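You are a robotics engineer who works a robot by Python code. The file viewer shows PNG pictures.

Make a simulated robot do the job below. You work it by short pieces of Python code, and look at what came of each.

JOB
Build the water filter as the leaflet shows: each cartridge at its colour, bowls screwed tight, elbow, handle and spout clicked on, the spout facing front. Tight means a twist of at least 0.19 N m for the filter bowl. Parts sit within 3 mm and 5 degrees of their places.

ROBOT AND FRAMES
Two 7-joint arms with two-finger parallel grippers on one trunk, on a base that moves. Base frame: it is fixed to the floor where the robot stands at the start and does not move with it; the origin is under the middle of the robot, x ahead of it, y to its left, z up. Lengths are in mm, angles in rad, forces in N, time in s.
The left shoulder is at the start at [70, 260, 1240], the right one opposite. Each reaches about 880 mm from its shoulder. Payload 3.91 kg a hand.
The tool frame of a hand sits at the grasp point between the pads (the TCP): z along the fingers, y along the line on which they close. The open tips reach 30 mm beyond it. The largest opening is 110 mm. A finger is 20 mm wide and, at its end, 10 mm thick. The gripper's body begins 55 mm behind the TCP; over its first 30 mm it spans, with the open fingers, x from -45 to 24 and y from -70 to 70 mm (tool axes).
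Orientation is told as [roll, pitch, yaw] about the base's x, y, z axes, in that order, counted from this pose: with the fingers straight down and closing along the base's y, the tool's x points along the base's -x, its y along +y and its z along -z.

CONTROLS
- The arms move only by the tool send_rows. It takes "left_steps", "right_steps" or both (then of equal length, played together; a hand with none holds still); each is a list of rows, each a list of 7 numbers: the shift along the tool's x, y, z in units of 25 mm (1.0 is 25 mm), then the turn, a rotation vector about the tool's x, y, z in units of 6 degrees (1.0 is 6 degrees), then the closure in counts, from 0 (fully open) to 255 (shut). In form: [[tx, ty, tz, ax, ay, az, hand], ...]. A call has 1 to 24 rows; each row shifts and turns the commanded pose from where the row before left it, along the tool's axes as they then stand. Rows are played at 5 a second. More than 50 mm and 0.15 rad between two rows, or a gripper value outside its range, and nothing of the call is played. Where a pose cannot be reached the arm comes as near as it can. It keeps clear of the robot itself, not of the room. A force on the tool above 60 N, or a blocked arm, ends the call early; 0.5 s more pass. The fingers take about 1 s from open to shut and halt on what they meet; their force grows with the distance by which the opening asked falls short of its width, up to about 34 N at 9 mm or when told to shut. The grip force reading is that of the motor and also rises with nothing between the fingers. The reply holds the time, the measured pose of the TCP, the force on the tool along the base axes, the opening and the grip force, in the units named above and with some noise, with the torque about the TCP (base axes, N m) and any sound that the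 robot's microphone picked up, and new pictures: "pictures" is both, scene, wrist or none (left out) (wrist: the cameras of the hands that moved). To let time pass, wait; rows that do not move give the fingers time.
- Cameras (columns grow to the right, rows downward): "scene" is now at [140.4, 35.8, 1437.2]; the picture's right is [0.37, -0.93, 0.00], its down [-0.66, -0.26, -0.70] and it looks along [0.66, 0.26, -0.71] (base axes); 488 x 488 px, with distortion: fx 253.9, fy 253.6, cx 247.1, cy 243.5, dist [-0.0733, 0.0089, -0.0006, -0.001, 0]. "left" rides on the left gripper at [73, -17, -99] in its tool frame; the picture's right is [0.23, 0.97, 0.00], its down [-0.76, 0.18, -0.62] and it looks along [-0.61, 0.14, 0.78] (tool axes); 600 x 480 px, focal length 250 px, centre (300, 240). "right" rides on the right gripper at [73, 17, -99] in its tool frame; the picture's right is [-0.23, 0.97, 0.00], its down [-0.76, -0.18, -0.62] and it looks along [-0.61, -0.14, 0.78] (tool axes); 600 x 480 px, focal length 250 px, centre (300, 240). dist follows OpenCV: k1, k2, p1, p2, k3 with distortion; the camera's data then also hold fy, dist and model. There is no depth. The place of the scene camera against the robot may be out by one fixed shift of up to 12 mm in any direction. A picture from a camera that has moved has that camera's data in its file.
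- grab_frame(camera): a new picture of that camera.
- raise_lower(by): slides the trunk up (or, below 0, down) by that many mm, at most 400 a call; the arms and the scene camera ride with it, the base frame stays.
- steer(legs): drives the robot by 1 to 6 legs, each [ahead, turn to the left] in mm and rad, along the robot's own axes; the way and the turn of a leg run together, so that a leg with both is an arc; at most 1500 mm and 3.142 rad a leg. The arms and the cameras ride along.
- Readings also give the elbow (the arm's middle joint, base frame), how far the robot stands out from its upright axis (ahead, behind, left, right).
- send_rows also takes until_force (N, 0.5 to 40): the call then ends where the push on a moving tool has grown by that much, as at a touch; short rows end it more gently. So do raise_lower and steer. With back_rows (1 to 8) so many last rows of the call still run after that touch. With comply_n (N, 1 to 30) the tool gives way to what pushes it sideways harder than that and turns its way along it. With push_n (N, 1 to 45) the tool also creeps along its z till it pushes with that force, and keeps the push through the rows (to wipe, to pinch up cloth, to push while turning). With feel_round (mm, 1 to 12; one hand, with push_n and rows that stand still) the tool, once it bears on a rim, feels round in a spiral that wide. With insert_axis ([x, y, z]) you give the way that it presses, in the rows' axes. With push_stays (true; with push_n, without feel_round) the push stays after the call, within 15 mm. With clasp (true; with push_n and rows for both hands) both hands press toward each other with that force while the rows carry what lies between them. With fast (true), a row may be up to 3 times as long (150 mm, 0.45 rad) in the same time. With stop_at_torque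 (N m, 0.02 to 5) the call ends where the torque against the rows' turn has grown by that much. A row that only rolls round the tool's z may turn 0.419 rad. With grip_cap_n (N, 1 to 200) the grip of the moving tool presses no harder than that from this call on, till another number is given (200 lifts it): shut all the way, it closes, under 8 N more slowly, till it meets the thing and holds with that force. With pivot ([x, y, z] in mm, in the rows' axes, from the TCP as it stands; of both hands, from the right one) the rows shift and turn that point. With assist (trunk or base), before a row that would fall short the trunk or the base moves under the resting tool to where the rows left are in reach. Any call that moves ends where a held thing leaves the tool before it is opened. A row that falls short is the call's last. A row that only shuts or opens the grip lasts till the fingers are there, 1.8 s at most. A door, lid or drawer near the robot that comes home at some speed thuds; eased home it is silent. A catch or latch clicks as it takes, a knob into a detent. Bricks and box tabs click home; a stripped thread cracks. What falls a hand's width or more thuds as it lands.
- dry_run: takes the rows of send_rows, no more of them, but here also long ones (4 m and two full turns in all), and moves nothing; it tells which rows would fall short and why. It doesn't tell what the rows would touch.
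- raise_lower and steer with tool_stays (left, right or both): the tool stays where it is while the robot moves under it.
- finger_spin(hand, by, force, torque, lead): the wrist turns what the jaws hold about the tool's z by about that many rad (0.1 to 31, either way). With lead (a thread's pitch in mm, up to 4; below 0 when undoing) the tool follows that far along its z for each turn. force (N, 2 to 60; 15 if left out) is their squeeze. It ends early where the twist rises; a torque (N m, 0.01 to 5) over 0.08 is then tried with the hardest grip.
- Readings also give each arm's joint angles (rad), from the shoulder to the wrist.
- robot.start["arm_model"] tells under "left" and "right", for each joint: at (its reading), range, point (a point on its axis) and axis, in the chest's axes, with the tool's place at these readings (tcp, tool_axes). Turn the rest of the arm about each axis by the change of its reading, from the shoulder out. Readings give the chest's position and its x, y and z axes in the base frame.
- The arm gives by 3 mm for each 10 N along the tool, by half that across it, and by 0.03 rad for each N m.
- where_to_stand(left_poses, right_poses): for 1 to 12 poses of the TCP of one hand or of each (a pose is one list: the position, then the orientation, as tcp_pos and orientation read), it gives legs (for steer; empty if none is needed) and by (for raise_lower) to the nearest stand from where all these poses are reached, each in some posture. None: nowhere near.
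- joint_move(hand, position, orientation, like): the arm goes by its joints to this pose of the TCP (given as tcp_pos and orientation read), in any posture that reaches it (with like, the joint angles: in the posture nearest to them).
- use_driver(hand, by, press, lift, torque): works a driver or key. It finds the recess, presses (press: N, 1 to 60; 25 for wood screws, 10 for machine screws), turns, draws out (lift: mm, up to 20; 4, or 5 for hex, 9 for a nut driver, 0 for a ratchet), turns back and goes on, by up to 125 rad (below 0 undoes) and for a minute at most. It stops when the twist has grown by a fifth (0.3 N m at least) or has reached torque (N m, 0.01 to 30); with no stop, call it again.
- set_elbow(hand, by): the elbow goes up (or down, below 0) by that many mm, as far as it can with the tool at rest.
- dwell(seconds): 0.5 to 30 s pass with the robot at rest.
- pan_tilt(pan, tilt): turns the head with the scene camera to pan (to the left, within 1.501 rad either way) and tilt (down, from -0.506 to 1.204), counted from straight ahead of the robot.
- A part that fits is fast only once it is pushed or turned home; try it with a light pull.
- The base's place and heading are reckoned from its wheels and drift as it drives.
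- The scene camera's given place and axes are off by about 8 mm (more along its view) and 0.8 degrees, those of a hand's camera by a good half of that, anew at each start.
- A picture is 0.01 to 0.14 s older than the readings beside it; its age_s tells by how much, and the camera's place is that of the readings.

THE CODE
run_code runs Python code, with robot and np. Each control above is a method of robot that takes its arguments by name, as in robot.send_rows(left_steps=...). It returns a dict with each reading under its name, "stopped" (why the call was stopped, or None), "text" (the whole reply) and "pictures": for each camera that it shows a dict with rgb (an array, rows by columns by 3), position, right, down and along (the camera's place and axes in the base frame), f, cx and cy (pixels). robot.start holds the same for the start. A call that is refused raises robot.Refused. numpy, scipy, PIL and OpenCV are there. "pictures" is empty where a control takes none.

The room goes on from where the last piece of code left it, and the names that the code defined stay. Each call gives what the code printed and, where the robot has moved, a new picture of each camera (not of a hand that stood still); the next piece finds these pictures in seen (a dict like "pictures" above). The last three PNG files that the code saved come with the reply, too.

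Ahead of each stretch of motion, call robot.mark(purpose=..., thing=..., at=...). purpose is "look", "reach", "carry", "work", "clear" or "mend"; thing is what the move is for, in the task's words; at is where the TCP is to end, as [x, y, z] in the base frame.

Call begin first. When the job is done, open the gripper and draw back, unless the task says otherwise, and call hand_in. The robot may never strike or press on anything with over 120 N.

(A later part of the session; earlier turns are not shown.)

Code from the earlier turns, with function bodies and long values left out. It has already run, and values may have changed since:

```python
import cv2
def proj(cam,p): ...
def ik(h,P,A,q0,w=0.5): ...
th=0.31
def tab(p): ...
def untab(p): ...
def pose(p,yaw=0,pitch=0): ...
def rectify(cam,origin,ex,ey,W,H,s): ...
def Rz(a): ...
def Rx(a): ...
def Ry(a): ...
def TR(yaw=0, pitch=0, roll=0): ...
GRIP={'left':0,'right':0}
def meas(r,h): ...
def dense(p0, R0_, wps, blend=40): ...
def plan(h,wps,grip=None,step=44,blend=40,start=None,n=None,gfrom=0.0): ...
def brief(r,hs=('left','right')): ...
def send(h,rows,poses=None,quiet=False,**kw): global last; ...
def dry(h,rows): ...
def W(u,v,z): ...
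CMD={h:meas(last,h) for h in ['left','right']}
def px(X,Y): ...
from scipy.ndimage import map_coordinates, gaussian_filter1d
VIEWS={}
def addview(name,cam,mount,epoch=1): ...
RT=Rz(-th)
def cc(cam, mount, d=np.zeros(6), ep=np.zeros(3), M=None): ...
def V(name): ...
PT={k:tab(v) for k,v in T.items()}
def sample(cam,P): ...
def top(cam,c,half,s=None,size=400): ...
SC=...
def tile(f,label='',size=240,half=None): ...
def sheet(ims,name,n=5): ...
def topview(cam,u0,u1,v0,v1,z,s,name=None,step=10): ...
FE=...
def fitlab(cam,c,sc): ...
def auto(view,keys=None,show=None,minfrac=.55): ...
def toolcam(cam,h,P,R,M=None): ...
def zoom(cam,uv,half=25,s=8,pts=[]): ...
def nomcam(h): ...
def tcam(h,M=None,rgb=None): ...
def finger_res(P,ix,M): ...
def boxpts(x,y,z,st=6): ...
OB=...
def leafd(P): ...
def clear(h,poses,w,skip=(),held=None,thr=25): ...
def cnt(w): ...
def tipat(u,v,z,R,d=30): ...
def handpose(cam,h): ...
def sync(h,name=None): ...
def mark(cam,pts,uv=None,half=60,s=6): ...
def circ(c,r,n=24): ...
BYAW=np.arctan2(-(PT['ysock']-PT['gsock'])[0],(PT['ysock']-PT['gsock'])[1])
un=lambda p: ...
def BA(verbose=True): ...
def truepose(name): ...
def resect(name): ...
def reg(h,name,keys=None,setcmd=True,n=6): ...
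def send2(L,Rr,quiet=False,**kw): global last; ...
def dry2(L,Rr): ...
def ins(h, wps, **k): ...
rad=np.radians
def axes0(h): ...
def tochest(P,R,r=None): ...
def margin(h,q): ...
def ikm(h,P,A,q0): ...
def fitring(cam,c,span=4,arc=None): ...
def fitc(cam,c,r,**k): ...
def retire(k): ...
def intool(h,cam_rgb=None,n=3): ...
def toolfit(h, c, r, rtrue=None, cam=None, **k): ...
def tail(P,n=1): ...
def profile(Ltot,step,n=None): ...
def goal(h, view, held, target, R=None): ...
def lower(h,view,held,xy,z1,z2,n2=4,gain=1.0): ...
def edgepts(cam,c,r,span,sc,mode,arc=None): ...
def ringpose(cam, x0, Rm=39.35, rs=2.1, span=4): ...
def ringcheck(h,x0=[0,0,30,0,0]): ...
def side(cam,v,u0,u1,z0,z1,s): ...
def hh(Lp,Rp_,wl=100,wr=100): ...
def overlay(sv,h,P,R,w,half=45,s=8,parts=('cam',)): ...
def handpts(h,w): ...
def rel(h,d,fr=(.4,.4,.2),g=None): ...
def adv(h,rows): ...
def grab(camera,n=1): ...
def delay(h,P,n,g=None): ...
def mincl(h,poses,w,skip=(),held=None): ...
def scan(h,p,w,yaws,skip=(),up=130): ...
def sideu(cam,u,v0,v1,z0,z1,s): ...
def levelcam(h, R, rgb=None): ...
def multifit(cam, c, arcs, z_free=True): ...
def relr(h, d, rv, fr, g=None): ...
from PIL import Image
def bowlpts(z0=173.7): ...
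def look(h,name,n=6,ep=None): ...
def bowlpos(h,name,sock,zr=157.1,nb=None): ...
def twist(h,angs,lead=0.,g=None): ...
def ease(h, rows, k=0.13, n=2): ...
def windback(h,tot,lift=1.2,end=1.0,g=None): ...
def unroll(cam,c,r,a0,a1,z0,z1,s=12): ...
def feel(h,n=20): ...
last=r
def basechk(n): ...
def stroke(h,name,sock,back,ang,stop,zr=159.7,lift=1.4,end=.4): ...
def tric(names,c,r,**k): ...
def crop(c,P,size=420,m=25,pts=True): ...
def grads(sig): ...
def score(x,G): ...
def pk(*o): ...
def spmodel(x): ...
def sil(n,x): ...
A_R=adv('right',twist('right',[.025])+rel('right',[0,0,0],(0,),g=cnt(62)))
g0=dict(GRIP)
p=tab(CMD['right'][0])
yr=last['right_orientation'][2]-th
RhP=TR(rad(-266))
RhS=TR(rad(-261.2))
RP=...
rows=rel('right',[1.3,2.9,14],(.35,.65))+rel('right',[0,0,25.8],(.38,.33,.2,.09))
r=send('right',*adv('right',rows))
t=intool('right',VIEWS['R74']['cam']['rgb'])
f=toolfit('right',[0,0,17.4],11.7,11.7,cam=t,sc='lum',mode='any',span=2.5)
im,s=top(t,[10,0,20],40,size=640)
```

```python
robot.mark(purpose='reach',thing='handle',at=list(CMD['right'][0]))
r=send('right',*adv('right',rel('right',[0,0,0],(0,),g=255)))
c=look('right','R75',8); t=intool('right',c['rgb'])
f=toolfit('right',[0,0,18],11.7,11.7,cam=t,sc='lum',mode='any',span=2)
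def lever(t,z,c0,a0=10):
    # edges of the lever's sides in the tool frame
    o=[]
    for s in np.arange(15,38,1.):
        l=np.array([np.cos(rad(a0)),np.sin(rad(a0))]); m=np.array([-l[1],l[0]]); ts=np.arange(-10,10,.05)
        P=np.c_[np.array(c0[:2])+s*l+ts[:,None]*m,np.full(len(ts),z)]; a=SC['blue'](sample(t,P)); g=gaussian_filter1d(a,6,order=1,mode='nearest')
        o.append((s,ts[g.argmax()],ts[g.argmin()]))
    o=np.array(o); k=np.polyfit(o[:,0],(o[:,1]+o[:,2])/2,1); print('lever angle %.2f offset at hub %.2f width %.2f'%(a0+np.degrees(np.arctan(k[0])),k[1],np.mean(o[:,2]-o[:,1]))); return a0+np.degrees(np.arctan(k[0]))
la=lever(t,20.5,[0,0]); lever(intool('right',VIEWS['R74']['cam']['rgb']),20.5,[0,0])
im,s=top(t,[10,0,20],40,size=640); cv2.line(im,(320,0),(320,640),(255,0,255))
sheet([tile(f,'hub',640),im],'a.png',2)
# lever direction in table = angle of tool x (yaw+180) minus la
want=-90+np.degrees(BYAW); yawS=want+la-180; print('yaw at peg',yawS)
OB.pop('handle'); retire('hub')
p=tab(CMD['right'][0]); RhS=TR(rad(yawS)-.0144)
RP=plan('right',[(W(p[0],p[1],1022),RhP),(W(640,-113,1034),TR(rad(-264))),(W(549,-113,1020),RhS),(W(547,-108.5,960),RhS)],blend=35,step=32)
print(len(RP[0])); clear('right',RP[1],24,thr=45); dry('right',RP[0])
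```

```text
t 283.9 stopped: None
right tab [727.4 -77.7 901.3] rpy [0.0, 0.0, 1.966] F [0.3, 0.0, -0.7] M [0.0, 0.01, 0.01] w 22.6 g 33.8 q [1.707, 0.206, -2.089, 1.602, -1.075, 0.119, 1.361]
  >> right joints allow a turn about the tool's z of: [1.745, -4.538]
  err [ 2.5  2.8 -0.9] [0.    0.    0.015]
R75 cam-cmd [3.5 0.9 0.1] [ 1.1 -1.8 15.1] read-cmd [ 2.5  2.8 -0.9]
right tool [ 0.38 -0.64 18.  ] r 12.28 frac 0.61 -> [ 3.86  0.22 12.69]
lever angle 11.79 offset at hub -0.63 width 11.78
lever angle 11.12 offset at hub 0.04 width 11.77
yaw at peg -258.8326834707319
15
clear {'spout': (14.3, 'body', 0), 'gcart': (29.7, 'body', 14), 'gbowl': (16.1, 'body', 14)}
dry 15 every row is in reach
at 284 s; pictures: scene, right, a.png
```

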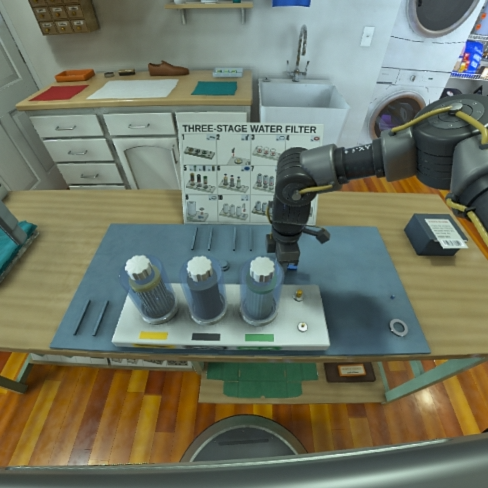

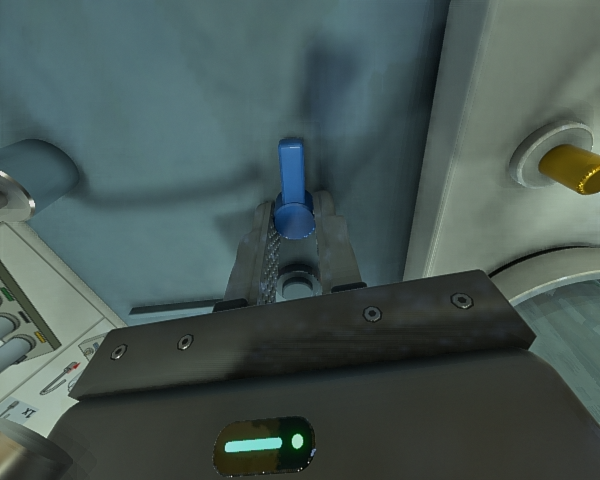

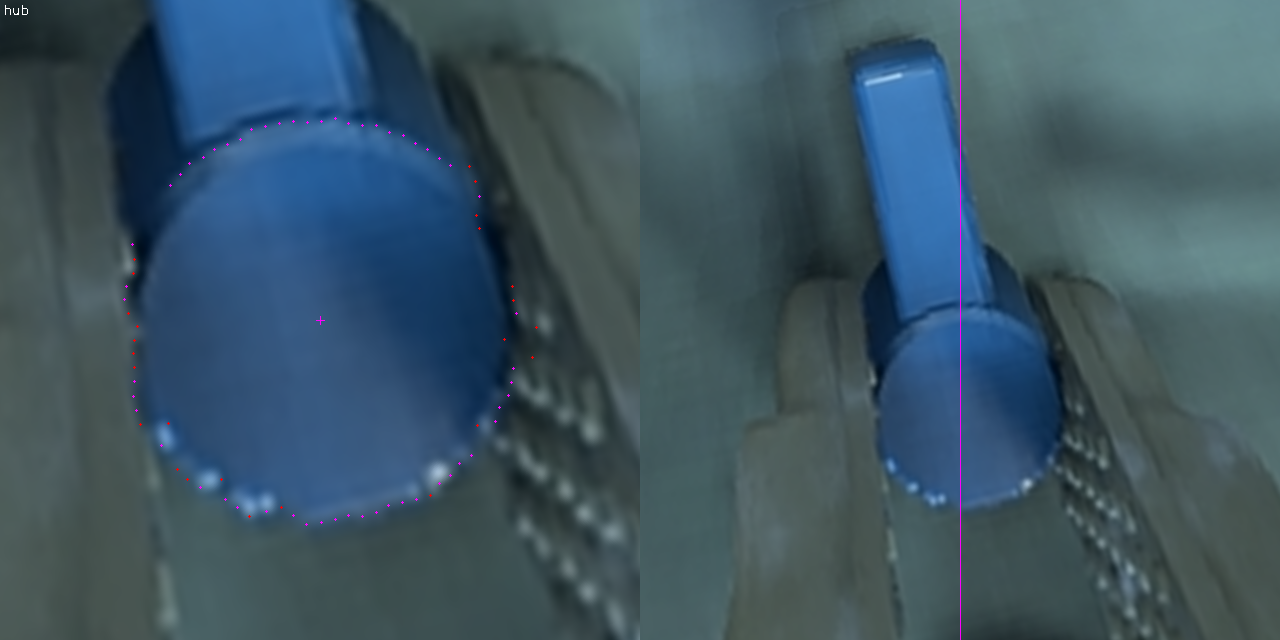

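```python
spt,i1=tric(['R39','R43','R45','R48','R50','R55','R59','R73'],[622,-106.5,926.3],6,sc='yellow',mode='any',span=1.5)
hd,i2=tric(['R39','R41','R45','R46','R48','R50','R44','R47'],[547.8,-107.1,907],11,sc='lum',mode='any',span=2)
sb,i3=tric(['R39','R43','R45','R48','R50','R55','R73','R74'],[622,-106.5,906],12,sc='lum',mode='any',span=2)
sheet(i1+i2+i3,'a.png',8)
```

```text
R39 [ 623.25 -107.29  926.3 ] 6.07 0.72
R43 [ 622.42 -108.79  926.3 ] 5.6 0.62
R45 [ 622.75 -107.42  926.3 ] 6.44 0.6
R48 [ 623.02 -107.45  926.3 ] 5.26 0.71
R50 [ 622.34 -106.22  926.3 ] 5.3 0.51
R55 [ 623.09 -107.59  926.3 ] 4.59 0.53
R59 [ 623.73 -107.61  926.3 ] 4.51 0.62
R73 [ 622.76 -107.61  926.3 ] 5.37 0.29
tri [ 622.89 -107.47  926.19] [array([0.4, 0.8]), array([-1.2, -0.7]), array([0. , 0.1]), array([-0. , -0.2]), array([-1.4, -0.1]), array([ 0.3, -0. ]), array([-0.1,  0.3]), array([-0.6,  0.3])]
R39 [ 546.71 -105.92  907.  ] 10.39 0.67
R41 [ 547.58 -107.98  907.  ] 10.94 0.56
R45 [ 548.22 -107.13  907.  ] 9.72 0.99
R46 [ 548.22 -107.38  907.  ] 9.73 0.96
R48 [ 549.1  -106.58  907.  ] 9.68 0.97
R50 [ 547.82 -106.72  907.  ] 9.66 0.74
R44 [ 547.91 -106.67  907.  ] 9.62 0.88
R47 [ 547.88 -106.94  907.  ] 9.66 0.58
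tri [ 547.9  -106.53  908.88] [array([-0.4, -0.3]), array([0.7, 0.1]), array([-0.1, -0.1]), array([ 0.1, -0.1]), array([-0.9, -1.2]), array([-0.3,  0.2]), array([-0.2,  0. ]), array([0.1, 0.3])]
R39 [ 622.77 -106.43  906.  ] 12.11 0.59
R43 [ 622.84 -107.45  906.  ] 12.14 0.43
R45 [ 621.02 -106.83  906.  ] 11.61 0.48
R48 [ 621.34 -105.56  906.  ] 11.44 0.52
R50 [ 621.88 -107.17  906.  ] 12.87 0.61
R55 [ 622.05 -106.86  906.  ] 12.02 0.62
R73 [ 622.17 -107.73  906.  ] 12.59 0.7
R74 [ 621.19 -107.57  906.  ] 12.61 0.58
tri [ 621.95 -107.01  905.55] [array([1.2, 1.8]), array([-0.8,  0.8]), array([0.2, 0.6]), array([-1.1,  0.4]), array([0.3, 0. ]), array([ 0.1, -0.3]), array([-0.6,  1.2]), array([-3.6,  1.3])]
at 284 s; pictures: a.png
```

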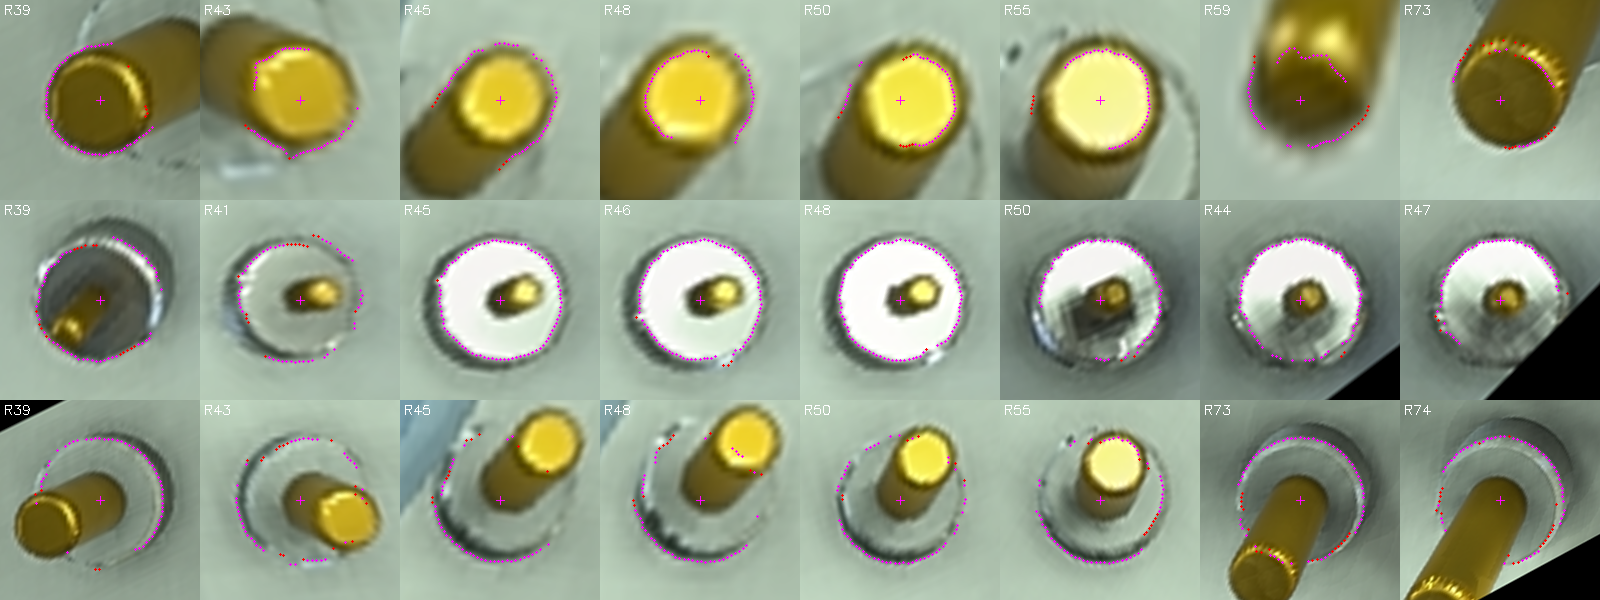

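```python
PT['hdisc']=np.array([547.9,-106.6,908.9]); PT['spt']=np.array([622.8,-107.4,926.2]); FE['spt']=dict(r=6,sc='yellow',mode='in',span=2)
RP=plan('right',[(W(p[0],p[1],1022),RhP),(W(640,-113,1034),TR(rad(-264))),(W(549,-112,1020),RhS),(W(546.6,-107.4,962),RhS)],blend=35,step=32)
robot.mark(purpose='carry',thing='handle to its peg',at=list(W(547.9,-106.6,961)))
r=send('right',*RP)
ims=reg('right','R76',['collar','spt'],setcmd=False,n=8)
t=intool('right',VIEWS['R76']['cam']['rgb'])
la=lever(t,20.5,[0,0])
P,R=truepose('R76'); zd=tab(P)[2]-908.9
im,s=top(t,[0,0,zd],30,size=600); cv2.circle(im,(300,300),int(10.3*s),(255,0,255),1)
Image.fromarray(np.hstack([im,cv2.resize(VIEWS['R76']['cam']['rgb'][120:260,225:365],(600,600),interpolation=cv2.INTER_CUBIC)])).save('a.png')
```

```text
t 287.3 stopped: None
right tab [ 548.  -105.7  961.4] rpy [-0.004, 0.002, 2.078] F [0.4, 0.9, -0.1] M [0.0, 0.02, -0.03] w 22.5 g 33.8 q [1.815, 0.283, -1.963, 2.388, -1.18, -0.07, 1.902]
  >> right joints allow a turn about the tool's z of: [1.047, -4.887]
  err [ 1.4  1.7 -0.6] [ 0.    -0.004  0.017]
R76 cam-cmd [ 4.9  0.9 -2.2] [ 2.1 -3.6 17.4] read-cmd [ 1.4  1.7 -0.6]
R76 {'spt': [1.56, -1.07, 5.14, 0.8]}
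R76 resect 1 [-1.6  0.5 -0.1] [0.1 0.4 0.3] res 0.3
 true [ 550.5 -105.9  960. ] vs plan [ 3.9  1.5 -2. ] [ 2.3 -3.2 16.8]
lever angle 12.00 offset at hub -0.78 width 11.58
at 287 s; pictures: scene, right, a.png
```

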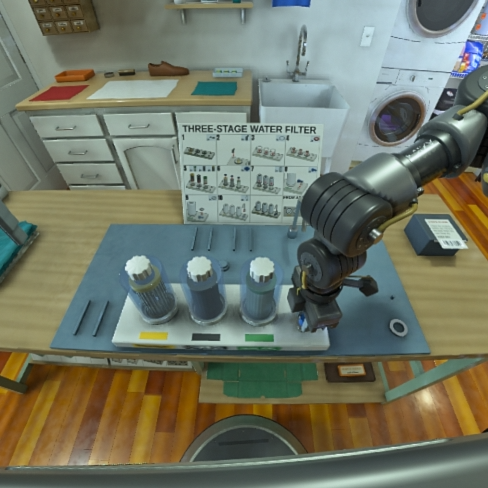

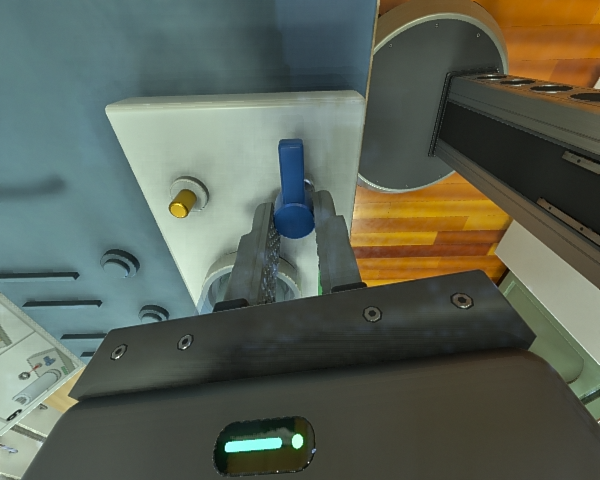

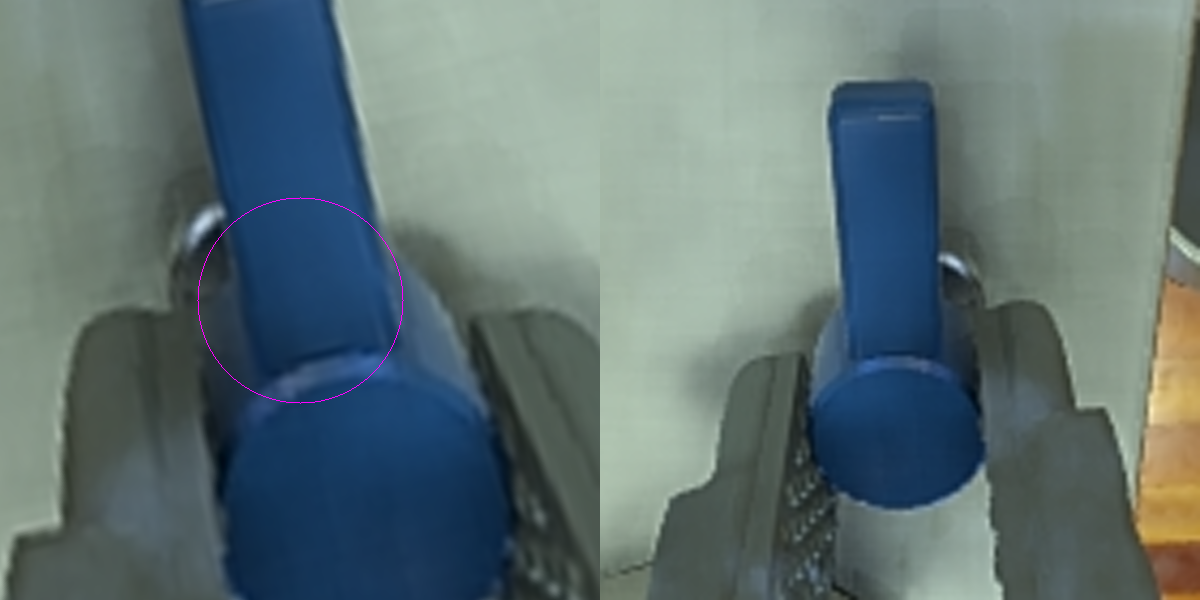

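```python
robot.mark(purpose='carry',thing='handle to its peg',at=list(W(547.9,-106.6,956)))
r=send('right',*adv('right',rel('right',[-.1,2.8,3.5],(.4,.4,.2))))
ims=reg('right','R77',['collar','spt'],setcmd=False,n=10)
t=intool('right',VIEWS['R77']['cam']['rgb'])
P,R=truepose('R77'); zd=tab(P)[2]-908.9
print('peg in tool',np.round(R.T@(W(*PT['hdisc'])-P),2),'hub bottom',np.round(tab(P+R@[.3,-.6,36.8]),2))
im,s=top(t,[.3,-.6,zd],30,size=600); cv2.circle(im,(300,300),int(10.3*s),(255,0,255),1)
Image.fromarray(np.hstack([im,cv2.resize(VIEWS['R77']['cam']['rgb'][120:260,225:365],(600,600),interpolation=cv2.INTER_CUBIC)])).save('a.png')
# base edges as a cross-check
def edge(cam,p0,d,nrm,L,span=4):
    o=[]; ts=np.arange(-span,span,.05)
    for s_ in np.linspace(0,L,15):
        Q=np.array(p0)+s_*np.array(d)+ts[:,None]*np.array(nrm); a=sample(cam,Q); g=np.linalg.norm(gaussian_filter1d(a,8,axis=0,order=1,mode='nearest'),axis=1)
        if not np.isnan(g).any(): o.append(ts[g.argmax()])
    return np.round(np.median(o),2) if o else None
for n in ('R45','R48','R50','R46','R76','R77'):
    c=V(n); print(n,np.round(c['position']),'front',edge(c,[508,-150,901.5],[0,1,0],[1,0,0],40),'right',edge(c,[520,-160,901.5],[1,0,0],[0,1,0],100))
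```

```text
t 288.2 stopped: None
right tab [ 546.6 -108.4  956.8] rpy [-0.004, 0.002, 2.078] F [0.3, 0.0, -0.3] M [0.04, 0.03, 0.02] w 22.5 g 34.2 q [1.808, 0.283, -1.969, 2.395, -1.18, -0.082, 1.909]
  >> right joints allow a turn about the tool's z of: [1.047, -4.887]
  err [ 2.8 -0.6 -1.7] [ 0.    -0.004  0.017]
R77 cam-cmd [ 3.4 -0.4 -0.1] [ 0.8 -3.8 17.2] read-cmd [ 2.8 -0.6 -1.7]
R77 {'spt': [0.52, -0.15, 5.15, 0.81]}
R77 resect 1 [-0.5  0.1 -0.1] [-0.   0.1  0.1] res 0.1
 true [ 547.3 -108.5  958.5] vs plan [ 3.4 -0.7  0. ] [ 0.9 -3.7 16.4]
peg in tool [-1.77 -0.8  49.62] hub bottom [ 548.06 -108.68  921.72]
R45 [ 512.   -3. 1186.] front -0.2 right -1.55
R48 [ 512.  -12. 1182.] front 1.05 right -0.4
R50 [ 519.  -47. 1180.] front None right -1.05
R46 [ 5.130e+02 -1.000e+00  1.187e+03] front -0.35 right -1.65
R76 [ 546. -186. 1059.] front 0.75 right -1.25
R77 [ 543. -188. 1057.] front -0.85 right 1.05
at 288 s; pictures: scene, a.png
```

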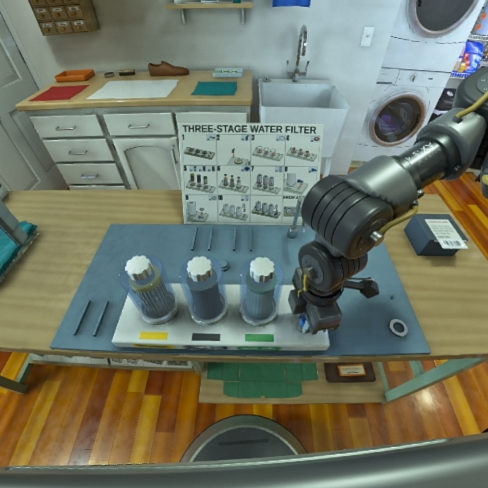

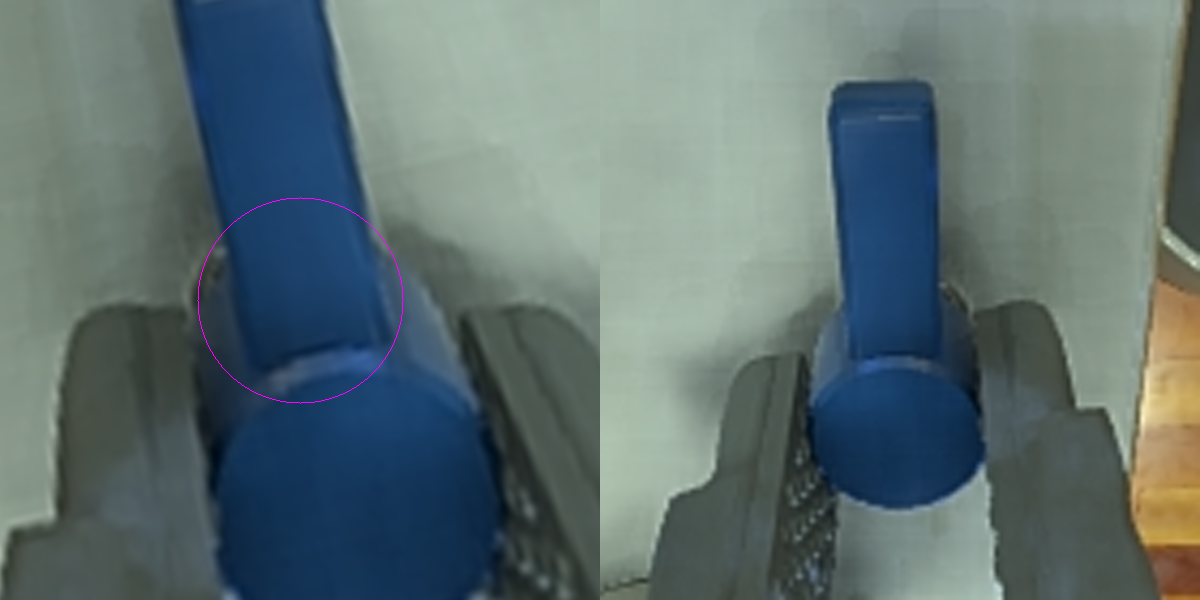

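```python
def edgefit(cam,p0,d,nrm,L,span=4):
    o=[]; ts=np.arange(-span,span,.05)
    for s_ in np.linspace(0,L,25):
        Q=np.array(p0)+s_*np.array(d)+ts[:,None]*np.array(nrm); a=sample(cam,Q); g=np.linalg.norm(gaussian_filter1d(a,8,axis=0,order=1,mode='nearest'),axis=1)
        if not np.isnan(g).any(): o.append(ts[g.argmax()])
    return np.median(o) if o else np.nan
Wd={}
for n in ('R45','R46','R48','R41','R42','R39','R76','R77'):
    c=V(n); a=508+edgefit(c,[508,-150,902],[0,1,0],[1,0,0],40); b=657+edgefit(c,[657,-150,902],[0,1,0],[1,0,0],40); Wd[n]=b-a
    print(n,np.round(c['position']),'front %.2f back %.2f width %.2f'%(a,b,b-a))
out=[topview(V(n),495,670,-175,-60,902,4) for n in ('R48','R76','R77')]; sheet(out,'a.png',3)
```

```text
R45 [ 512.   -3. 1186.] front 507.80 back 656.90 width 149.10
R46 [ 5.130e+02 -1.000e+00  1.187e+03] front 507.75 back 657.00 width 149.25
R48 [ 512.  -12. 1182.] front 509.05 back 657.75 width 148.70
R41 [ 524.   32. 1194.] front 507.85 back 656.50 width 148.65
R42 [ 527.   31. 1190.] front 507.85 back 656.85 width 149.00
R39 [ 677. -221. 1139.] front 508.45 back 659.65 width 151.20
R76 [ 546. -186. 1059.] front 508.90 back 656.15 width 147.25
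R77 [ 543. -188. 1057.] front 507.30 back 656.30 width 149.00
at 288 s; pictures: a.png
```

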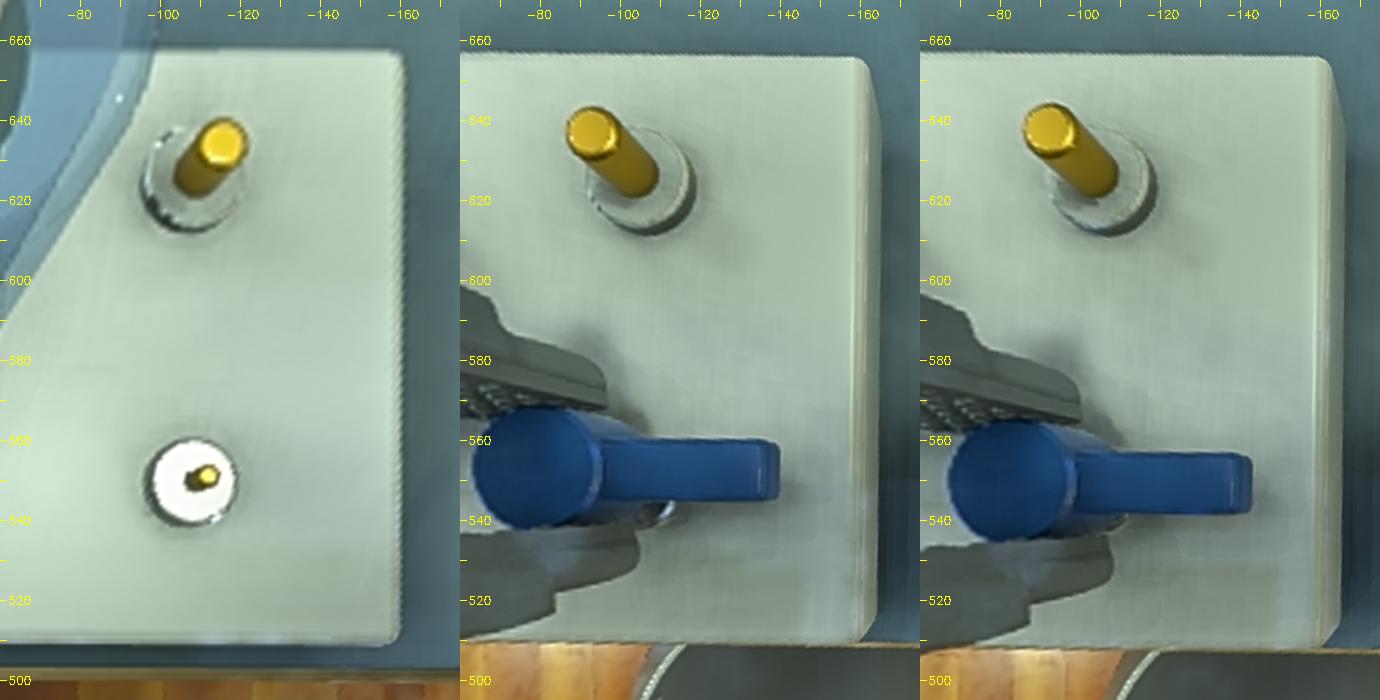

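```python
robot.mark(purpose='carry',thing='handle onto its peg',at=list(W(547.9,-106.6,945.7)))
d=CMD['right'][1].T@(RT.T@np.array([-.5,1.9,-2.]))
rows=rel('right',d,(.6,.4))+rel('right',[0,0,12.5],[1/9]*9)
r=send('right',*adv('right',rows),until_force=4)
ims=reg('right','R78',['spt'],setcmd=False,n=8)
def wid(n):
    c=V(n); a=508+edgefit(c,[508,-150,902],[0,1,0],[1,0,0],40); b=657+edgefit(c,[657,-150,902],[0,1,0],[1,0,0],40); h=c['position'][2]-902
    dz=h*(149/(b-a)-1); print(n,'front %.2f back %.2f -> height +%.2f'%(a,b,dz)); return dz
dz=wid('R78'); P,R=truepose('R78'); print('hub bottom',np.round(tab(P+R@[.3,-.6,36.8]),2))
```

```text
t 290.3 stopped: stopped in row 8 (right hand): the force on the tool changed by as much as was asked; the commanded pose now lies on the row's line, as far along as the tool got
right tab [ 545.7 -105.2  954.1] rpy [-0.006, -0.002, 2.079] F [0.5, 1.4, -0.2] M [0.07, -0.05, -0.02] w 22.5 g 33.8 q [1.794, 0.274, -1.97, 2.391, -1.183, -0.099, 1.915]
  >> right joints allow a turn about the tool's z of: [1.047, -4.887]
  >> stopped in row 8 (right hand): the force on the tool changed by as much as was asked; the commanded pose now lies on the row's line, as far along as the tool got
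  err [ 2.4  0.7 10.1] [ 0.005 -0.004  0.018]
R78 cam-cmd [ 1.2 -0.5 -1.1] [ 1.6 -0.6 -2.3] read-cmd [0. 0. 0.]
R78 {'spt': [1.11, -0.5, 5.15, 0.84]}
R78 resect 1 [-1.1  0.2 -0.1] [0.  0.3 0.2] res 0.2
 true [ 546.4 -105.6  953.1] vs plan [ 0.7 -0.4 -1. ] [ 1.7 -0.3 -3. ]
R78 front 507.55 back 656.15 -> height +0.40
hub bottom [ 547.3  -105.59  916.27]
at 290 s; pictures: scene, right
```

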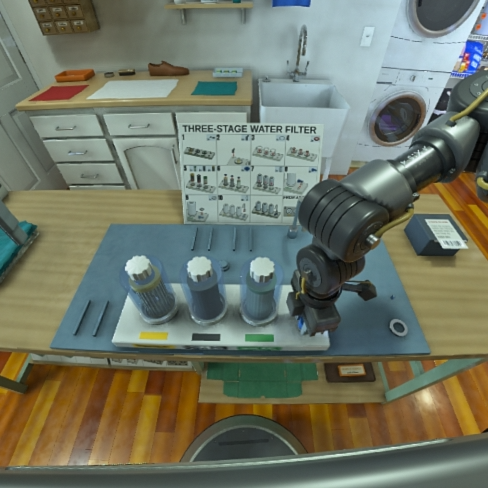

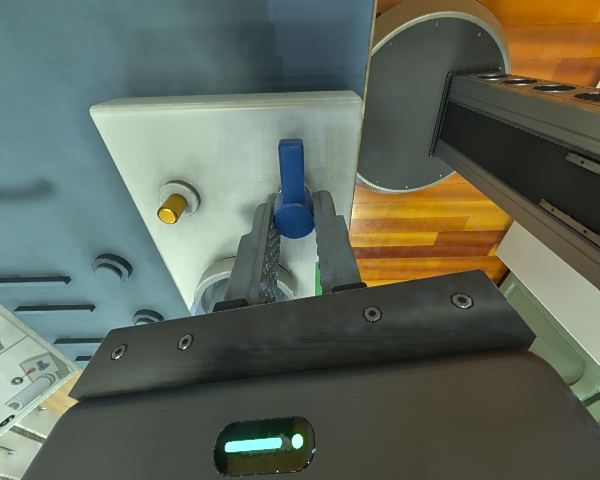

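```python
robot.mark(purpose='work',thing='click the handle on',at=list(W(547.9,-106.6,945.7)))
d=CMD['right'][1].T@(RT.T@np.array([.2,-.8,0.]))
r=send('right',*adv('right',rel('right',d,(1,))))
r=send('right',rel('right',[0,0,0],(0,0,0,0)),push_n=18,feel_round=3)
ims=reg('right','R79',['spt'],setcmd=False,n=8)
dz=wid('R79'); P,R=truepose('R79'); print('hub bottom',np.round(tab(P+R@[.3,-.6,36.8]),2))
t=intool('right',VIEWS['R79']['cam']['rgb']); la=lever(t,20.5,[0,0])
f=toolfit('right',[.3,-.6,18],12.2,12.2,cam=t,sc='lum',mode='any',span=1.5)
```

```text
t 290.5 stopped: None
right tab [ 545.6 -105.3  954.2] rpy [-0.004, -0.003, 2.079] F [1.0, 0.9, 1.1] M [0.06, -0.02, -0.02] w 22.5 g 34.5 q [1.794, 0.274, -1.97, 2.391, -1.183, -0.098, 1.915]
  >> right joints allow a turn about the tool's z of: [1.047, -4.887]
  err [-0.3  0.7  0.1] [-0.     0.002  0.   ]
t 293.3 stopped: stopped in row 4 (right hand): it sank and bears again, or is held from two sides; the commanded pose is now the measured one
right tab [ 546.1 -104.9  942.8] rpy [0.004, 0.005, 2.08] F [-2.4, 0.4, 0.2] M [-0.04, -0.01, 0.07] w 22.5 g 34.2 q [1.77, 0.267, -1.979, 2.365, -1.189, -0.105, 1.892]
  >> right joints allow a turn about the tool's z of: [1.047, -4.887]
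  >> the right tool went since the first touch: [0.7, 1.5, -8.9]
  >> heard: snap
  >> stopped in row 4 (right hand): it sank and bears again, or is held from two sides; the commanded pose is now the measured one
R79 cam-cmd [ 1.1 -0.5  1.3] [-0.6 -1.3  0.1] read-cmd [0. 0. 0.]
R79 {'spt': [0.54, -1.16, 5.21, 0.82]}
R79 resect 1 [-0.9  0.7  0.1] [0.2 0.2 0.3] res 0.2
 true [ 547.  -104.9  944.5] vs plan [0.9 0.  1.7] [-0.4 -1.2 -0.6]
R79 front 507.85 back 656.25 -> height +0.57
hub bottom [ 547.62 -105.26  907.71]
lever angle 11.08 offset at hub -0.18 width 11.83
right tool [ 0.71 -0.66 18.  ] r 12.05 frac 0.67 -> [-0.43 -1.01 19.72]
at 293 s; pictures: scene, right
```

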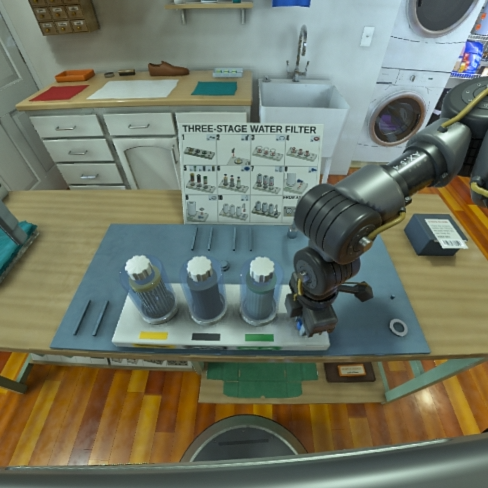

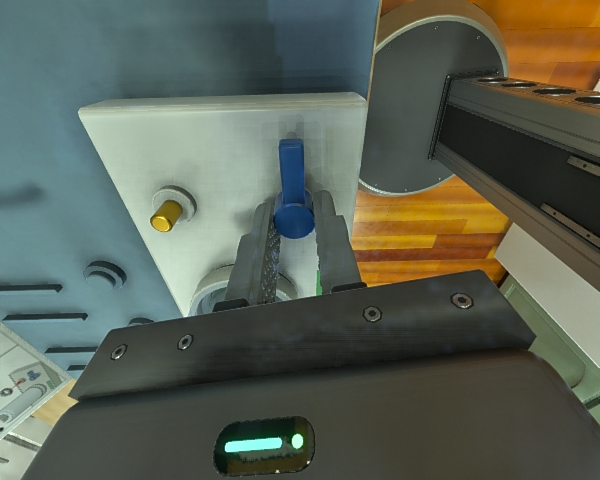

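```python
OB['handle']=[(547.9,-106,12,903,928)]+[(547.5,-106-s_,6,917,926) for s_ in (15,22,29,37)]
scan('right',(622.8,-107.4,936),52,range(-310,-170,10),up=60)
out=[]
for n in ['R35','R39','R40','R41','R43','R45','R58']:
    c=V(n); im,s=top(c,PT['collar'],28,size=280); cv2.putText(im,n,(5,15),0,.5,(255,0,255),1)
    cv2.circle(im,(140,140),int(20*s),(255,0,255),1); cv2.circle(im,(140,140),int(13*s),(255,0,255),1); out.append(im)
for n in ['R73','R74','R75','R76','R77','R78','R79']:
    c=V(n); im,s=top(c,[622.6,-107.3,907],28,size=280); cv2.putText(im,n,(5,15),0,.5,(255,0,255),1)
    cv2.circle(im,(140,140),int(12.5*s),(255,0,255),1); cv2.circle(im,(140,140),int(6*s),(255,0,255),1); out.append(im)
sheet(out,'a.png',7)
print([n for n in VIEWS])
```

```text
right (622.8, -107.4, 936) [(-310, -4.2, 'gbowl', 'body'), (-300, 1.1, 'gbowl', 'body'), (-290, 9.5, 'gbowl', 'body'), (-280, 7.7, 'gbowl', 'body'), (-270, 7.1, 'gbowl', 'body'), (-260, 9.4, 'gbowl', 'body'), (-250, 10.4, 'gbowl', 'body'), (-240, 8.3, 'gbowl', 'body'), (-230, 7.0, 'gbowl', 'body'), (-220, 8.5, 'gbowl', 'body'), (-210, 6.3, 'gbowl', 'body'), (-200, -1.2, 'gbowl', 'body'), (-190, -5.1, 'gbowl', 'body'), (-180, -4.3, 'gbowl', 'body')]
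['S0', 'L0', 'R0', 'S1', 'L1', 'R1', 'R3', 'S3', 'R4', 'R5', 'R6', 'S6', 'L6', 'R7', 'R8', 'R9', 'R10', 'R11', 'L11', 'S11', 'L12', 'L13', 'R13', 'L14', 'R14', 'S14', 'L14b', 'L15', 'R15', 'L16', 'L17', 'R17', 'L18', 'R18', 'L19', 'L20', 'R20', 'R2', 'S20', 'L21', 'R21', 'L22', 'L23', 'R23', 'L24', 'R24', 'L25', 'R25', 'L26', 'R26', 'L27', 'L28', 'R29', 'L29', 'R30', 'L31', 'R31', 'L32', 'L33', 'L34', 'R34', 'L35', 'R35', 'R36', 'L37', 'L38', 'R38', 'R39', 'R40', 'L40', 'R41', 'L41', 'S41', 'R42', 'S42', 'R43', 'R44', 'S44', 'R45', 'L45', 'L46', 'R46', 'R47', 'S47', 'L48', 'R48', 'R49', 'R50', 'S50', 'L51', 'R51', 'R52', 'R53', 'L53', 'S53', 'L54', 'L55', 'R55', 'L56', 'L57', 'L58', 'R58', 'L59', 'R59', 'L60', 'R60', 'L61', 'L62', 'S62', 'L63', 'R64', 'R65', 'R66', 'R67', 'S67', 'R68', 'R69', 'R70', 'S70', 'R71', 'S72', 'R73', 'R74', 'R75', 'R76', 'R77', 'R78', 'R79']
at 293 s; pictures: a.png
```

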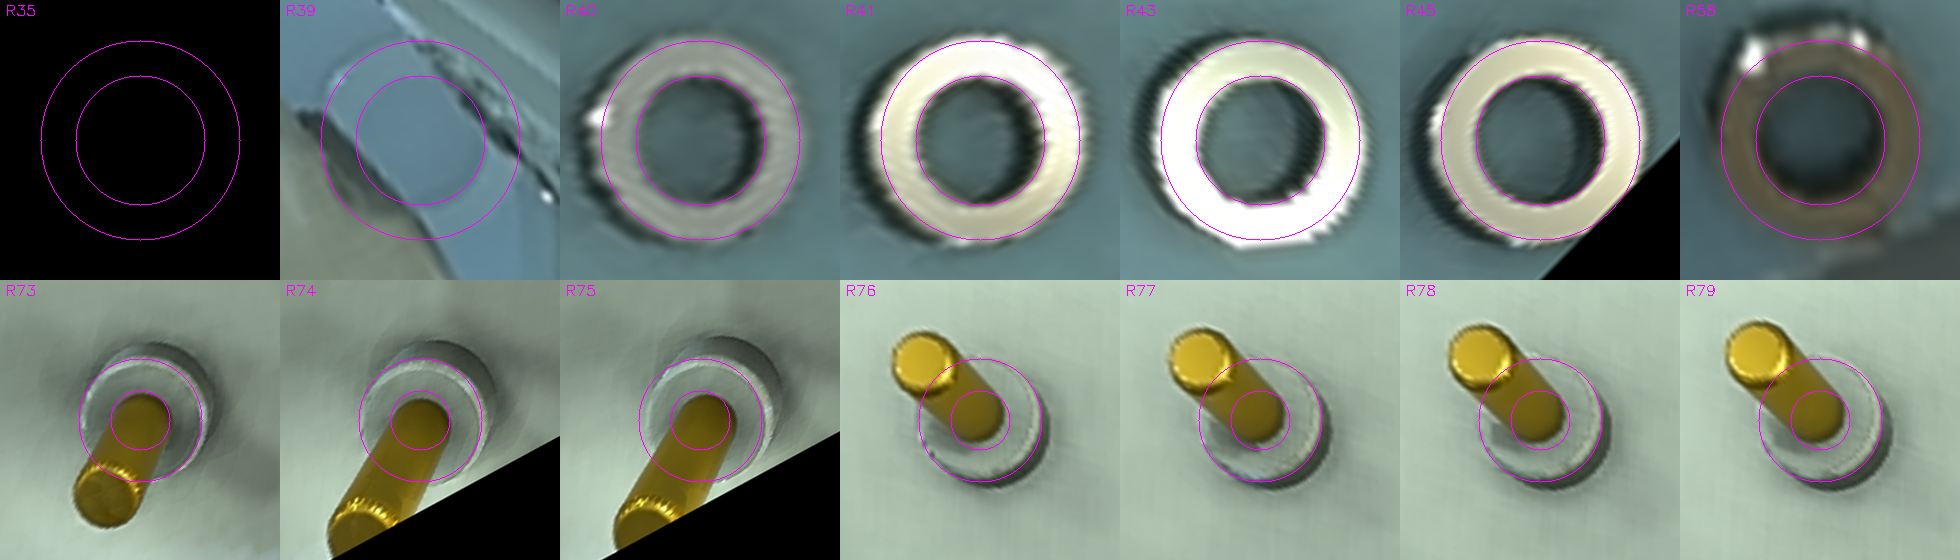

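```python
A_R=adv('right',rel('right',[0,0,0],(0,),g=cnt(38)))
g0=dict(GRIP); GRIP['right']=cnt(38); p=tab(CMD['right'][0]); Rc=TR(rad(-252))
RP=plan('right',[(W(p[0],p[1]-1,985),CMD['right'][1]),(W(556,-330,970),Rc),(W(556.5,-342.7,932),Rc)],blend=30,step=34,grip=cnt(58),gfrom=.3,start=A_R[1][-1])
GRIP.update(g0)
print(len(RP[0])); clear('right',RP[1],38,thr=45)
res=robot.dry_run(right_steps=A_R[0]+RP[0])['text']; print(res); assert 'every row' in res
robot.mark(purpose='clear',thing='let go of the handle',at=list(CMD['right'][0]))
r=send('right',*A_R); assert r['right_width']>33
robot.mark(purpose='reach',thing='collar ring',at=list(W(557.6,-342.7,932)))
r=send('right',*RP)
ims=reg('right','R80',['collar'],setcmd=False,n=8)
t=intool('right',VIEWS['R80']['cam']['rgb']); P,R=truepose('R80'); zc=tab(P)[2]-872.9
f=toolfit('right',[0,0,zc],13,cam=t,sc='lum',mode='any',span=3.5); f2=toolfit('right',f['c'],21,cam=t,sc='lum',mode='any',span=2)
cs=look('scene','S80',8)
sheet([tile(f,'in',500,half=28),tile(f2,'out',500,half=28),cv2.resize(zoom(cs,proj(V('S80'),[570,-110,915]),30,8),(500,500))],'a.png',3)
```

```text
12
clear {'gcart': (25.9, 'body', 0), 'gbowl': (12.2, 'body', 0), 'handle': (5.3, 'finger', 0)}
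every row is in reach
t 293.8 stopped: None
right tab [ 546.5 -104.9  942.8] rpy [0.004, 0.005, 2.08] F [0.5, -0.4, 0.9] M [0.0, -0.02, -0.02] w 37.8 g 0.0 q [1.77, 0.267, -1.979, 2.365, -1.189, -0.106, 1.894]
  >> right joints allow a turn about the tool's z of: [1.047, -4.887]
  err [ 0.4 -0.   0. ] [0. 0. 0.]
t 296.5 stopped: None
right tab [ 557.4 -344.4  931.8] rpy [-0.006, -0.002, 2.195] F [0.3, -0.4, -0.1] M [0.01, -0.02, 0.02] w 57.4 g 0.1 q [1.899, 1.063, -2.236, 2.379, -1.19, -0.159, 0.977]
  >> right joints allow a turn about the tool's z of: [1.92, -3.84]
  err [ 0.9 -1.7 -0.2] [ 0.005 -0.004  0.   ]
R80 cam-cmd [ 1.3 -3.2 -0.6] [ 2.1 -6.  -2.4] read-cmd [ 0.9 -1.7 -0.2]
R80 {'collar': [-0.05, -1.86, 13.05, 1.0]}
R80 resect 1 [-0.4  1.4  0.4] [ 0.5  0.2 -0. ] res 0.2
 true [ 558.1 -344.9  932.1] vs plan [ 1.6 -2.2  0.1] [ 2.7 -6.  -3.4]
right tool [-2.11  0.36 59.21] r 13.10 frac 1.00 -> [-2.28  0.27 59.44]
right tool [-1.74  0.57 59.21] r 20.85 frac 0.94 -> [-1.91  0.47 59.44]
at 297 s; pictures: scene, right, a.png
```

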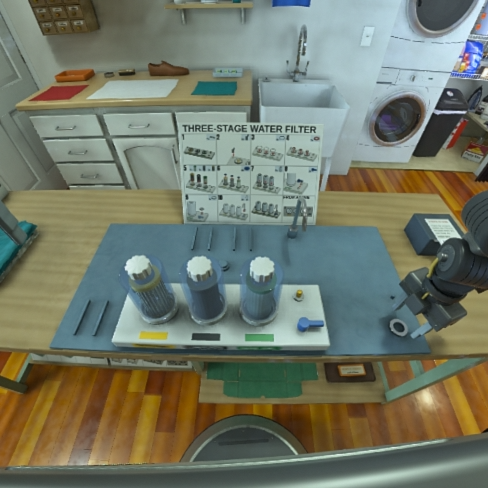

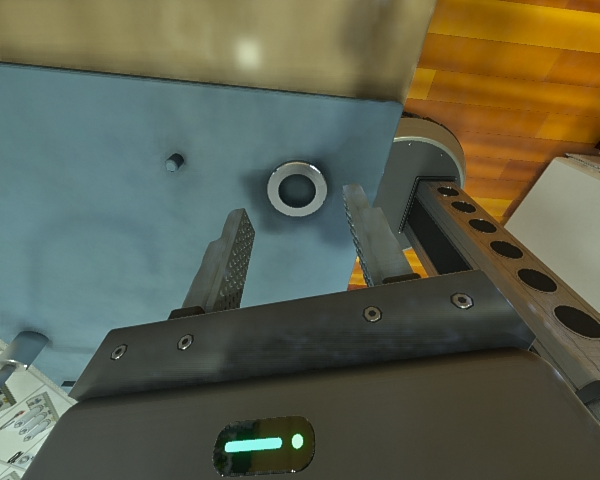

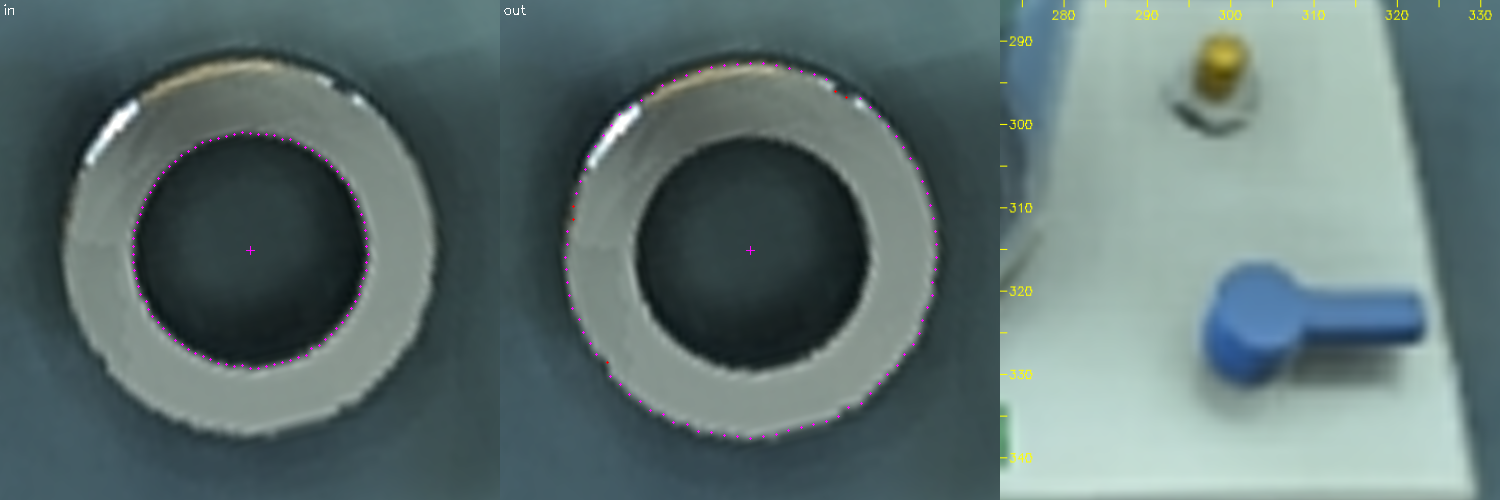

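```python
robot.mark(purpose='reach',thing='collar ring',at=list(W(557.6,-342.7,900.5)))
rows=relr('right',[-1.6,.6,16],[-.001,.003,0],(.35,.65))+rel('right',[0,0,15.2],(.45,.3,.17,.08))
r=send('right',*adv('right',rows))
ims=reg('right','R81',['collar'],setcmd=False,n=8)
t=intool('right',VIEWS['R81']['cam']['rgb']); P,R=truepose('R81'); zc=tab(P)[2]-872.9
f=toolfit('right',[0,0,zc],13.05,13.05,cam=t,sc='lum',mode='any',span=3); f2=toolfit('right',f['c'],20.85,20.85,cam=t,sc='lum',mode='any',span=2)
sheet([tile(f,'in',500,half=32),tile(f2,'out',500,half=32)],'a.png',2)
```

```text
t 298.1 stopped: None
right tab [ 556.4 -342.1  898.8] rpy [0.003, -0.003, 2.193] F [-0.4, -0.4, 0.1] M [0.0, -0.03, -0.03] w 57.4 g 0.0 q [1.756, 1.051, -2.197, 2.321, -1.157, -0.236, 0.935]
  >> right joints allow a turn about the tool's z of: [1.92, -3.84]
  err [ 1.  -0.7 -2. ] [ 0.003  0.002 -0.002]
R81 cam-cmd [ 1.9 -1.4 -0.9] [ 5.1  0.2 -2.2] read-cmd [ 1.  -0.7 -2. ]
R81 {'collar': [-0.21, -0.79, 13.07, 0.96]}
R81 resect 1 [0.  0.6 0.2] [ 0.2  0.  -0. ] res 0.1
 true [ 557.7 -342.7  900.4] vs plan [ 2.3 -1.3 -0.4] [ 5.3  0.1 -3.2]
right tool [ 0.11  0.23 27.49] r 13.10 frac 0.96 -> [ 0.27  0.22 27.19]
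right tool [ 0.51  0.38 27.49] r 20.85 frac 0.99 -> [ 0.33  0.28 27.73]
at 298 s; pictures: scene, right, a.png
```

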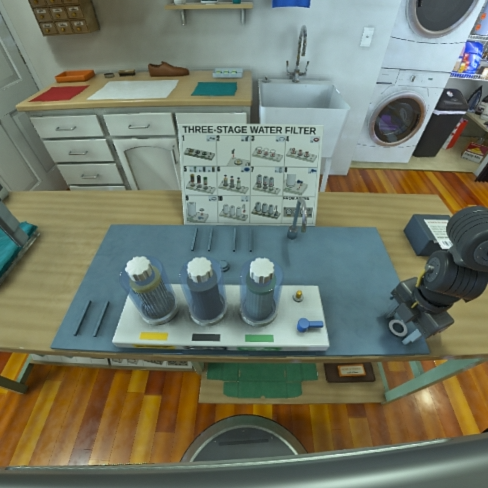

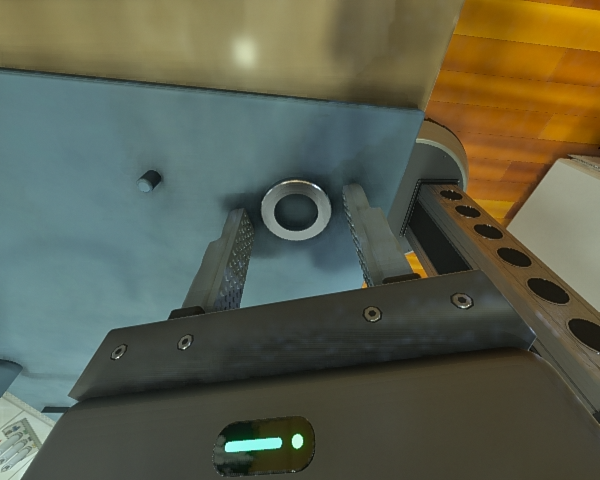

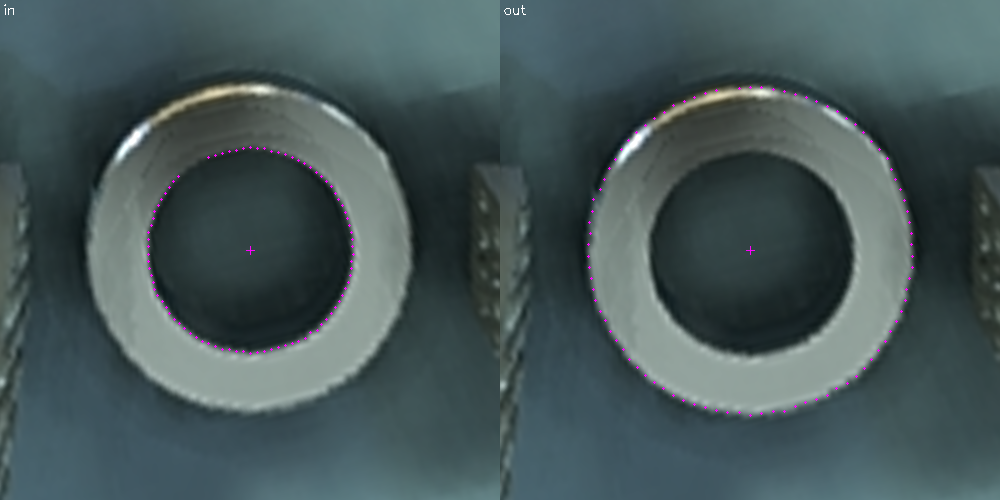

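```python
robot.mark(purpose='reach',thing='collar ring',at=list(CMD['right'][0]))
r=send('right',*adv('right',rel('right',[0,0,0],(0,),g=cnt(35.5))))
c=look('right','R82',6); t=intool('right',c['rgb'])
f=toolfit('right',[0,0,27.4],13.05,13.05,cam=t,sc='lum',mode='any',span=2)
assert 38<r['right_width']<43 and np.abs(f['p'][:2]).max()<2
retire('collar'); p=tab(CMD['right'][0]); Rc2=CMD['right'][1]
RP=plan('right',[(W(p[0],p[1]+3,978),Rc2),(W(621,-112,984),Rc2),(W(621.5,-107.8,949.5),Rc2)],blend=28,step=32)
col=np.array([[21*np.cos(a),21*np.sin(a),z] for a in np.linspace(0,6.28,16) for z in (27,34)])
print(len(RP[0])); clear('right',RP[1],42,held=col,thr=45); print(np.round([tab(q) for q,_ in RP[1]]).tolist())
res=robot.dry_run(right_steps=RP[0])['text']; print(res)
```

```text
t 298.9 stopped: None
right tab [ 556.6 -342.1  898.6] rpy [0.003, -0.003, 2.193] F [0.0, 0.4, 0.3] M [0.0, -0.02, 0.01] w 40.0 g 14.7 q [1.754, 1.049, -2.197, 2.321, -1.157, -0.237, 0.935]
  >> right joints allow a turn about the tool's z of: [1.92, -3.84]
  err [ 1.2 -0.7 -2.2] [ 0.003  0.002 -0.002]
R82 cam-cmd [ 2.  -1.3 -1.1] [ 5.1  0.2 -2.4] read-cmd [ 1.2 -0.7 -2.2]
right tool [-0.17 -0.13 27.4 ] r 13.18 frac 0.97 -> [ 0.43 -0.03 26.36]
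14
clear {'gcart': (23.9, 'body', 13), 'gbowl': (10.3, 'body', 13), 'handle': (28.4, 'finger', 13)}
[[555.0, -341.0, 912.0], [555.0, -340.0, 935.0], [556.0, -337.0, 963.0], [561.0, -320.0, 978.0], [569.0, -291.0, 979.0], [578.0, -262.0, 980.0], [586.0, -232.0, 981.0], [595.0, -203.0, 982.0], [603.0, -173.0, 982.0], [612.0, -144.0, 983.0], [620.0, -117.0, 981.0], [621.0, -110.0, 965.0], [621.0, -108.0, 953.0], [622.0, -108.0, 950.0]]
every row is in reach
at 299 s; pictures: scene, right
```

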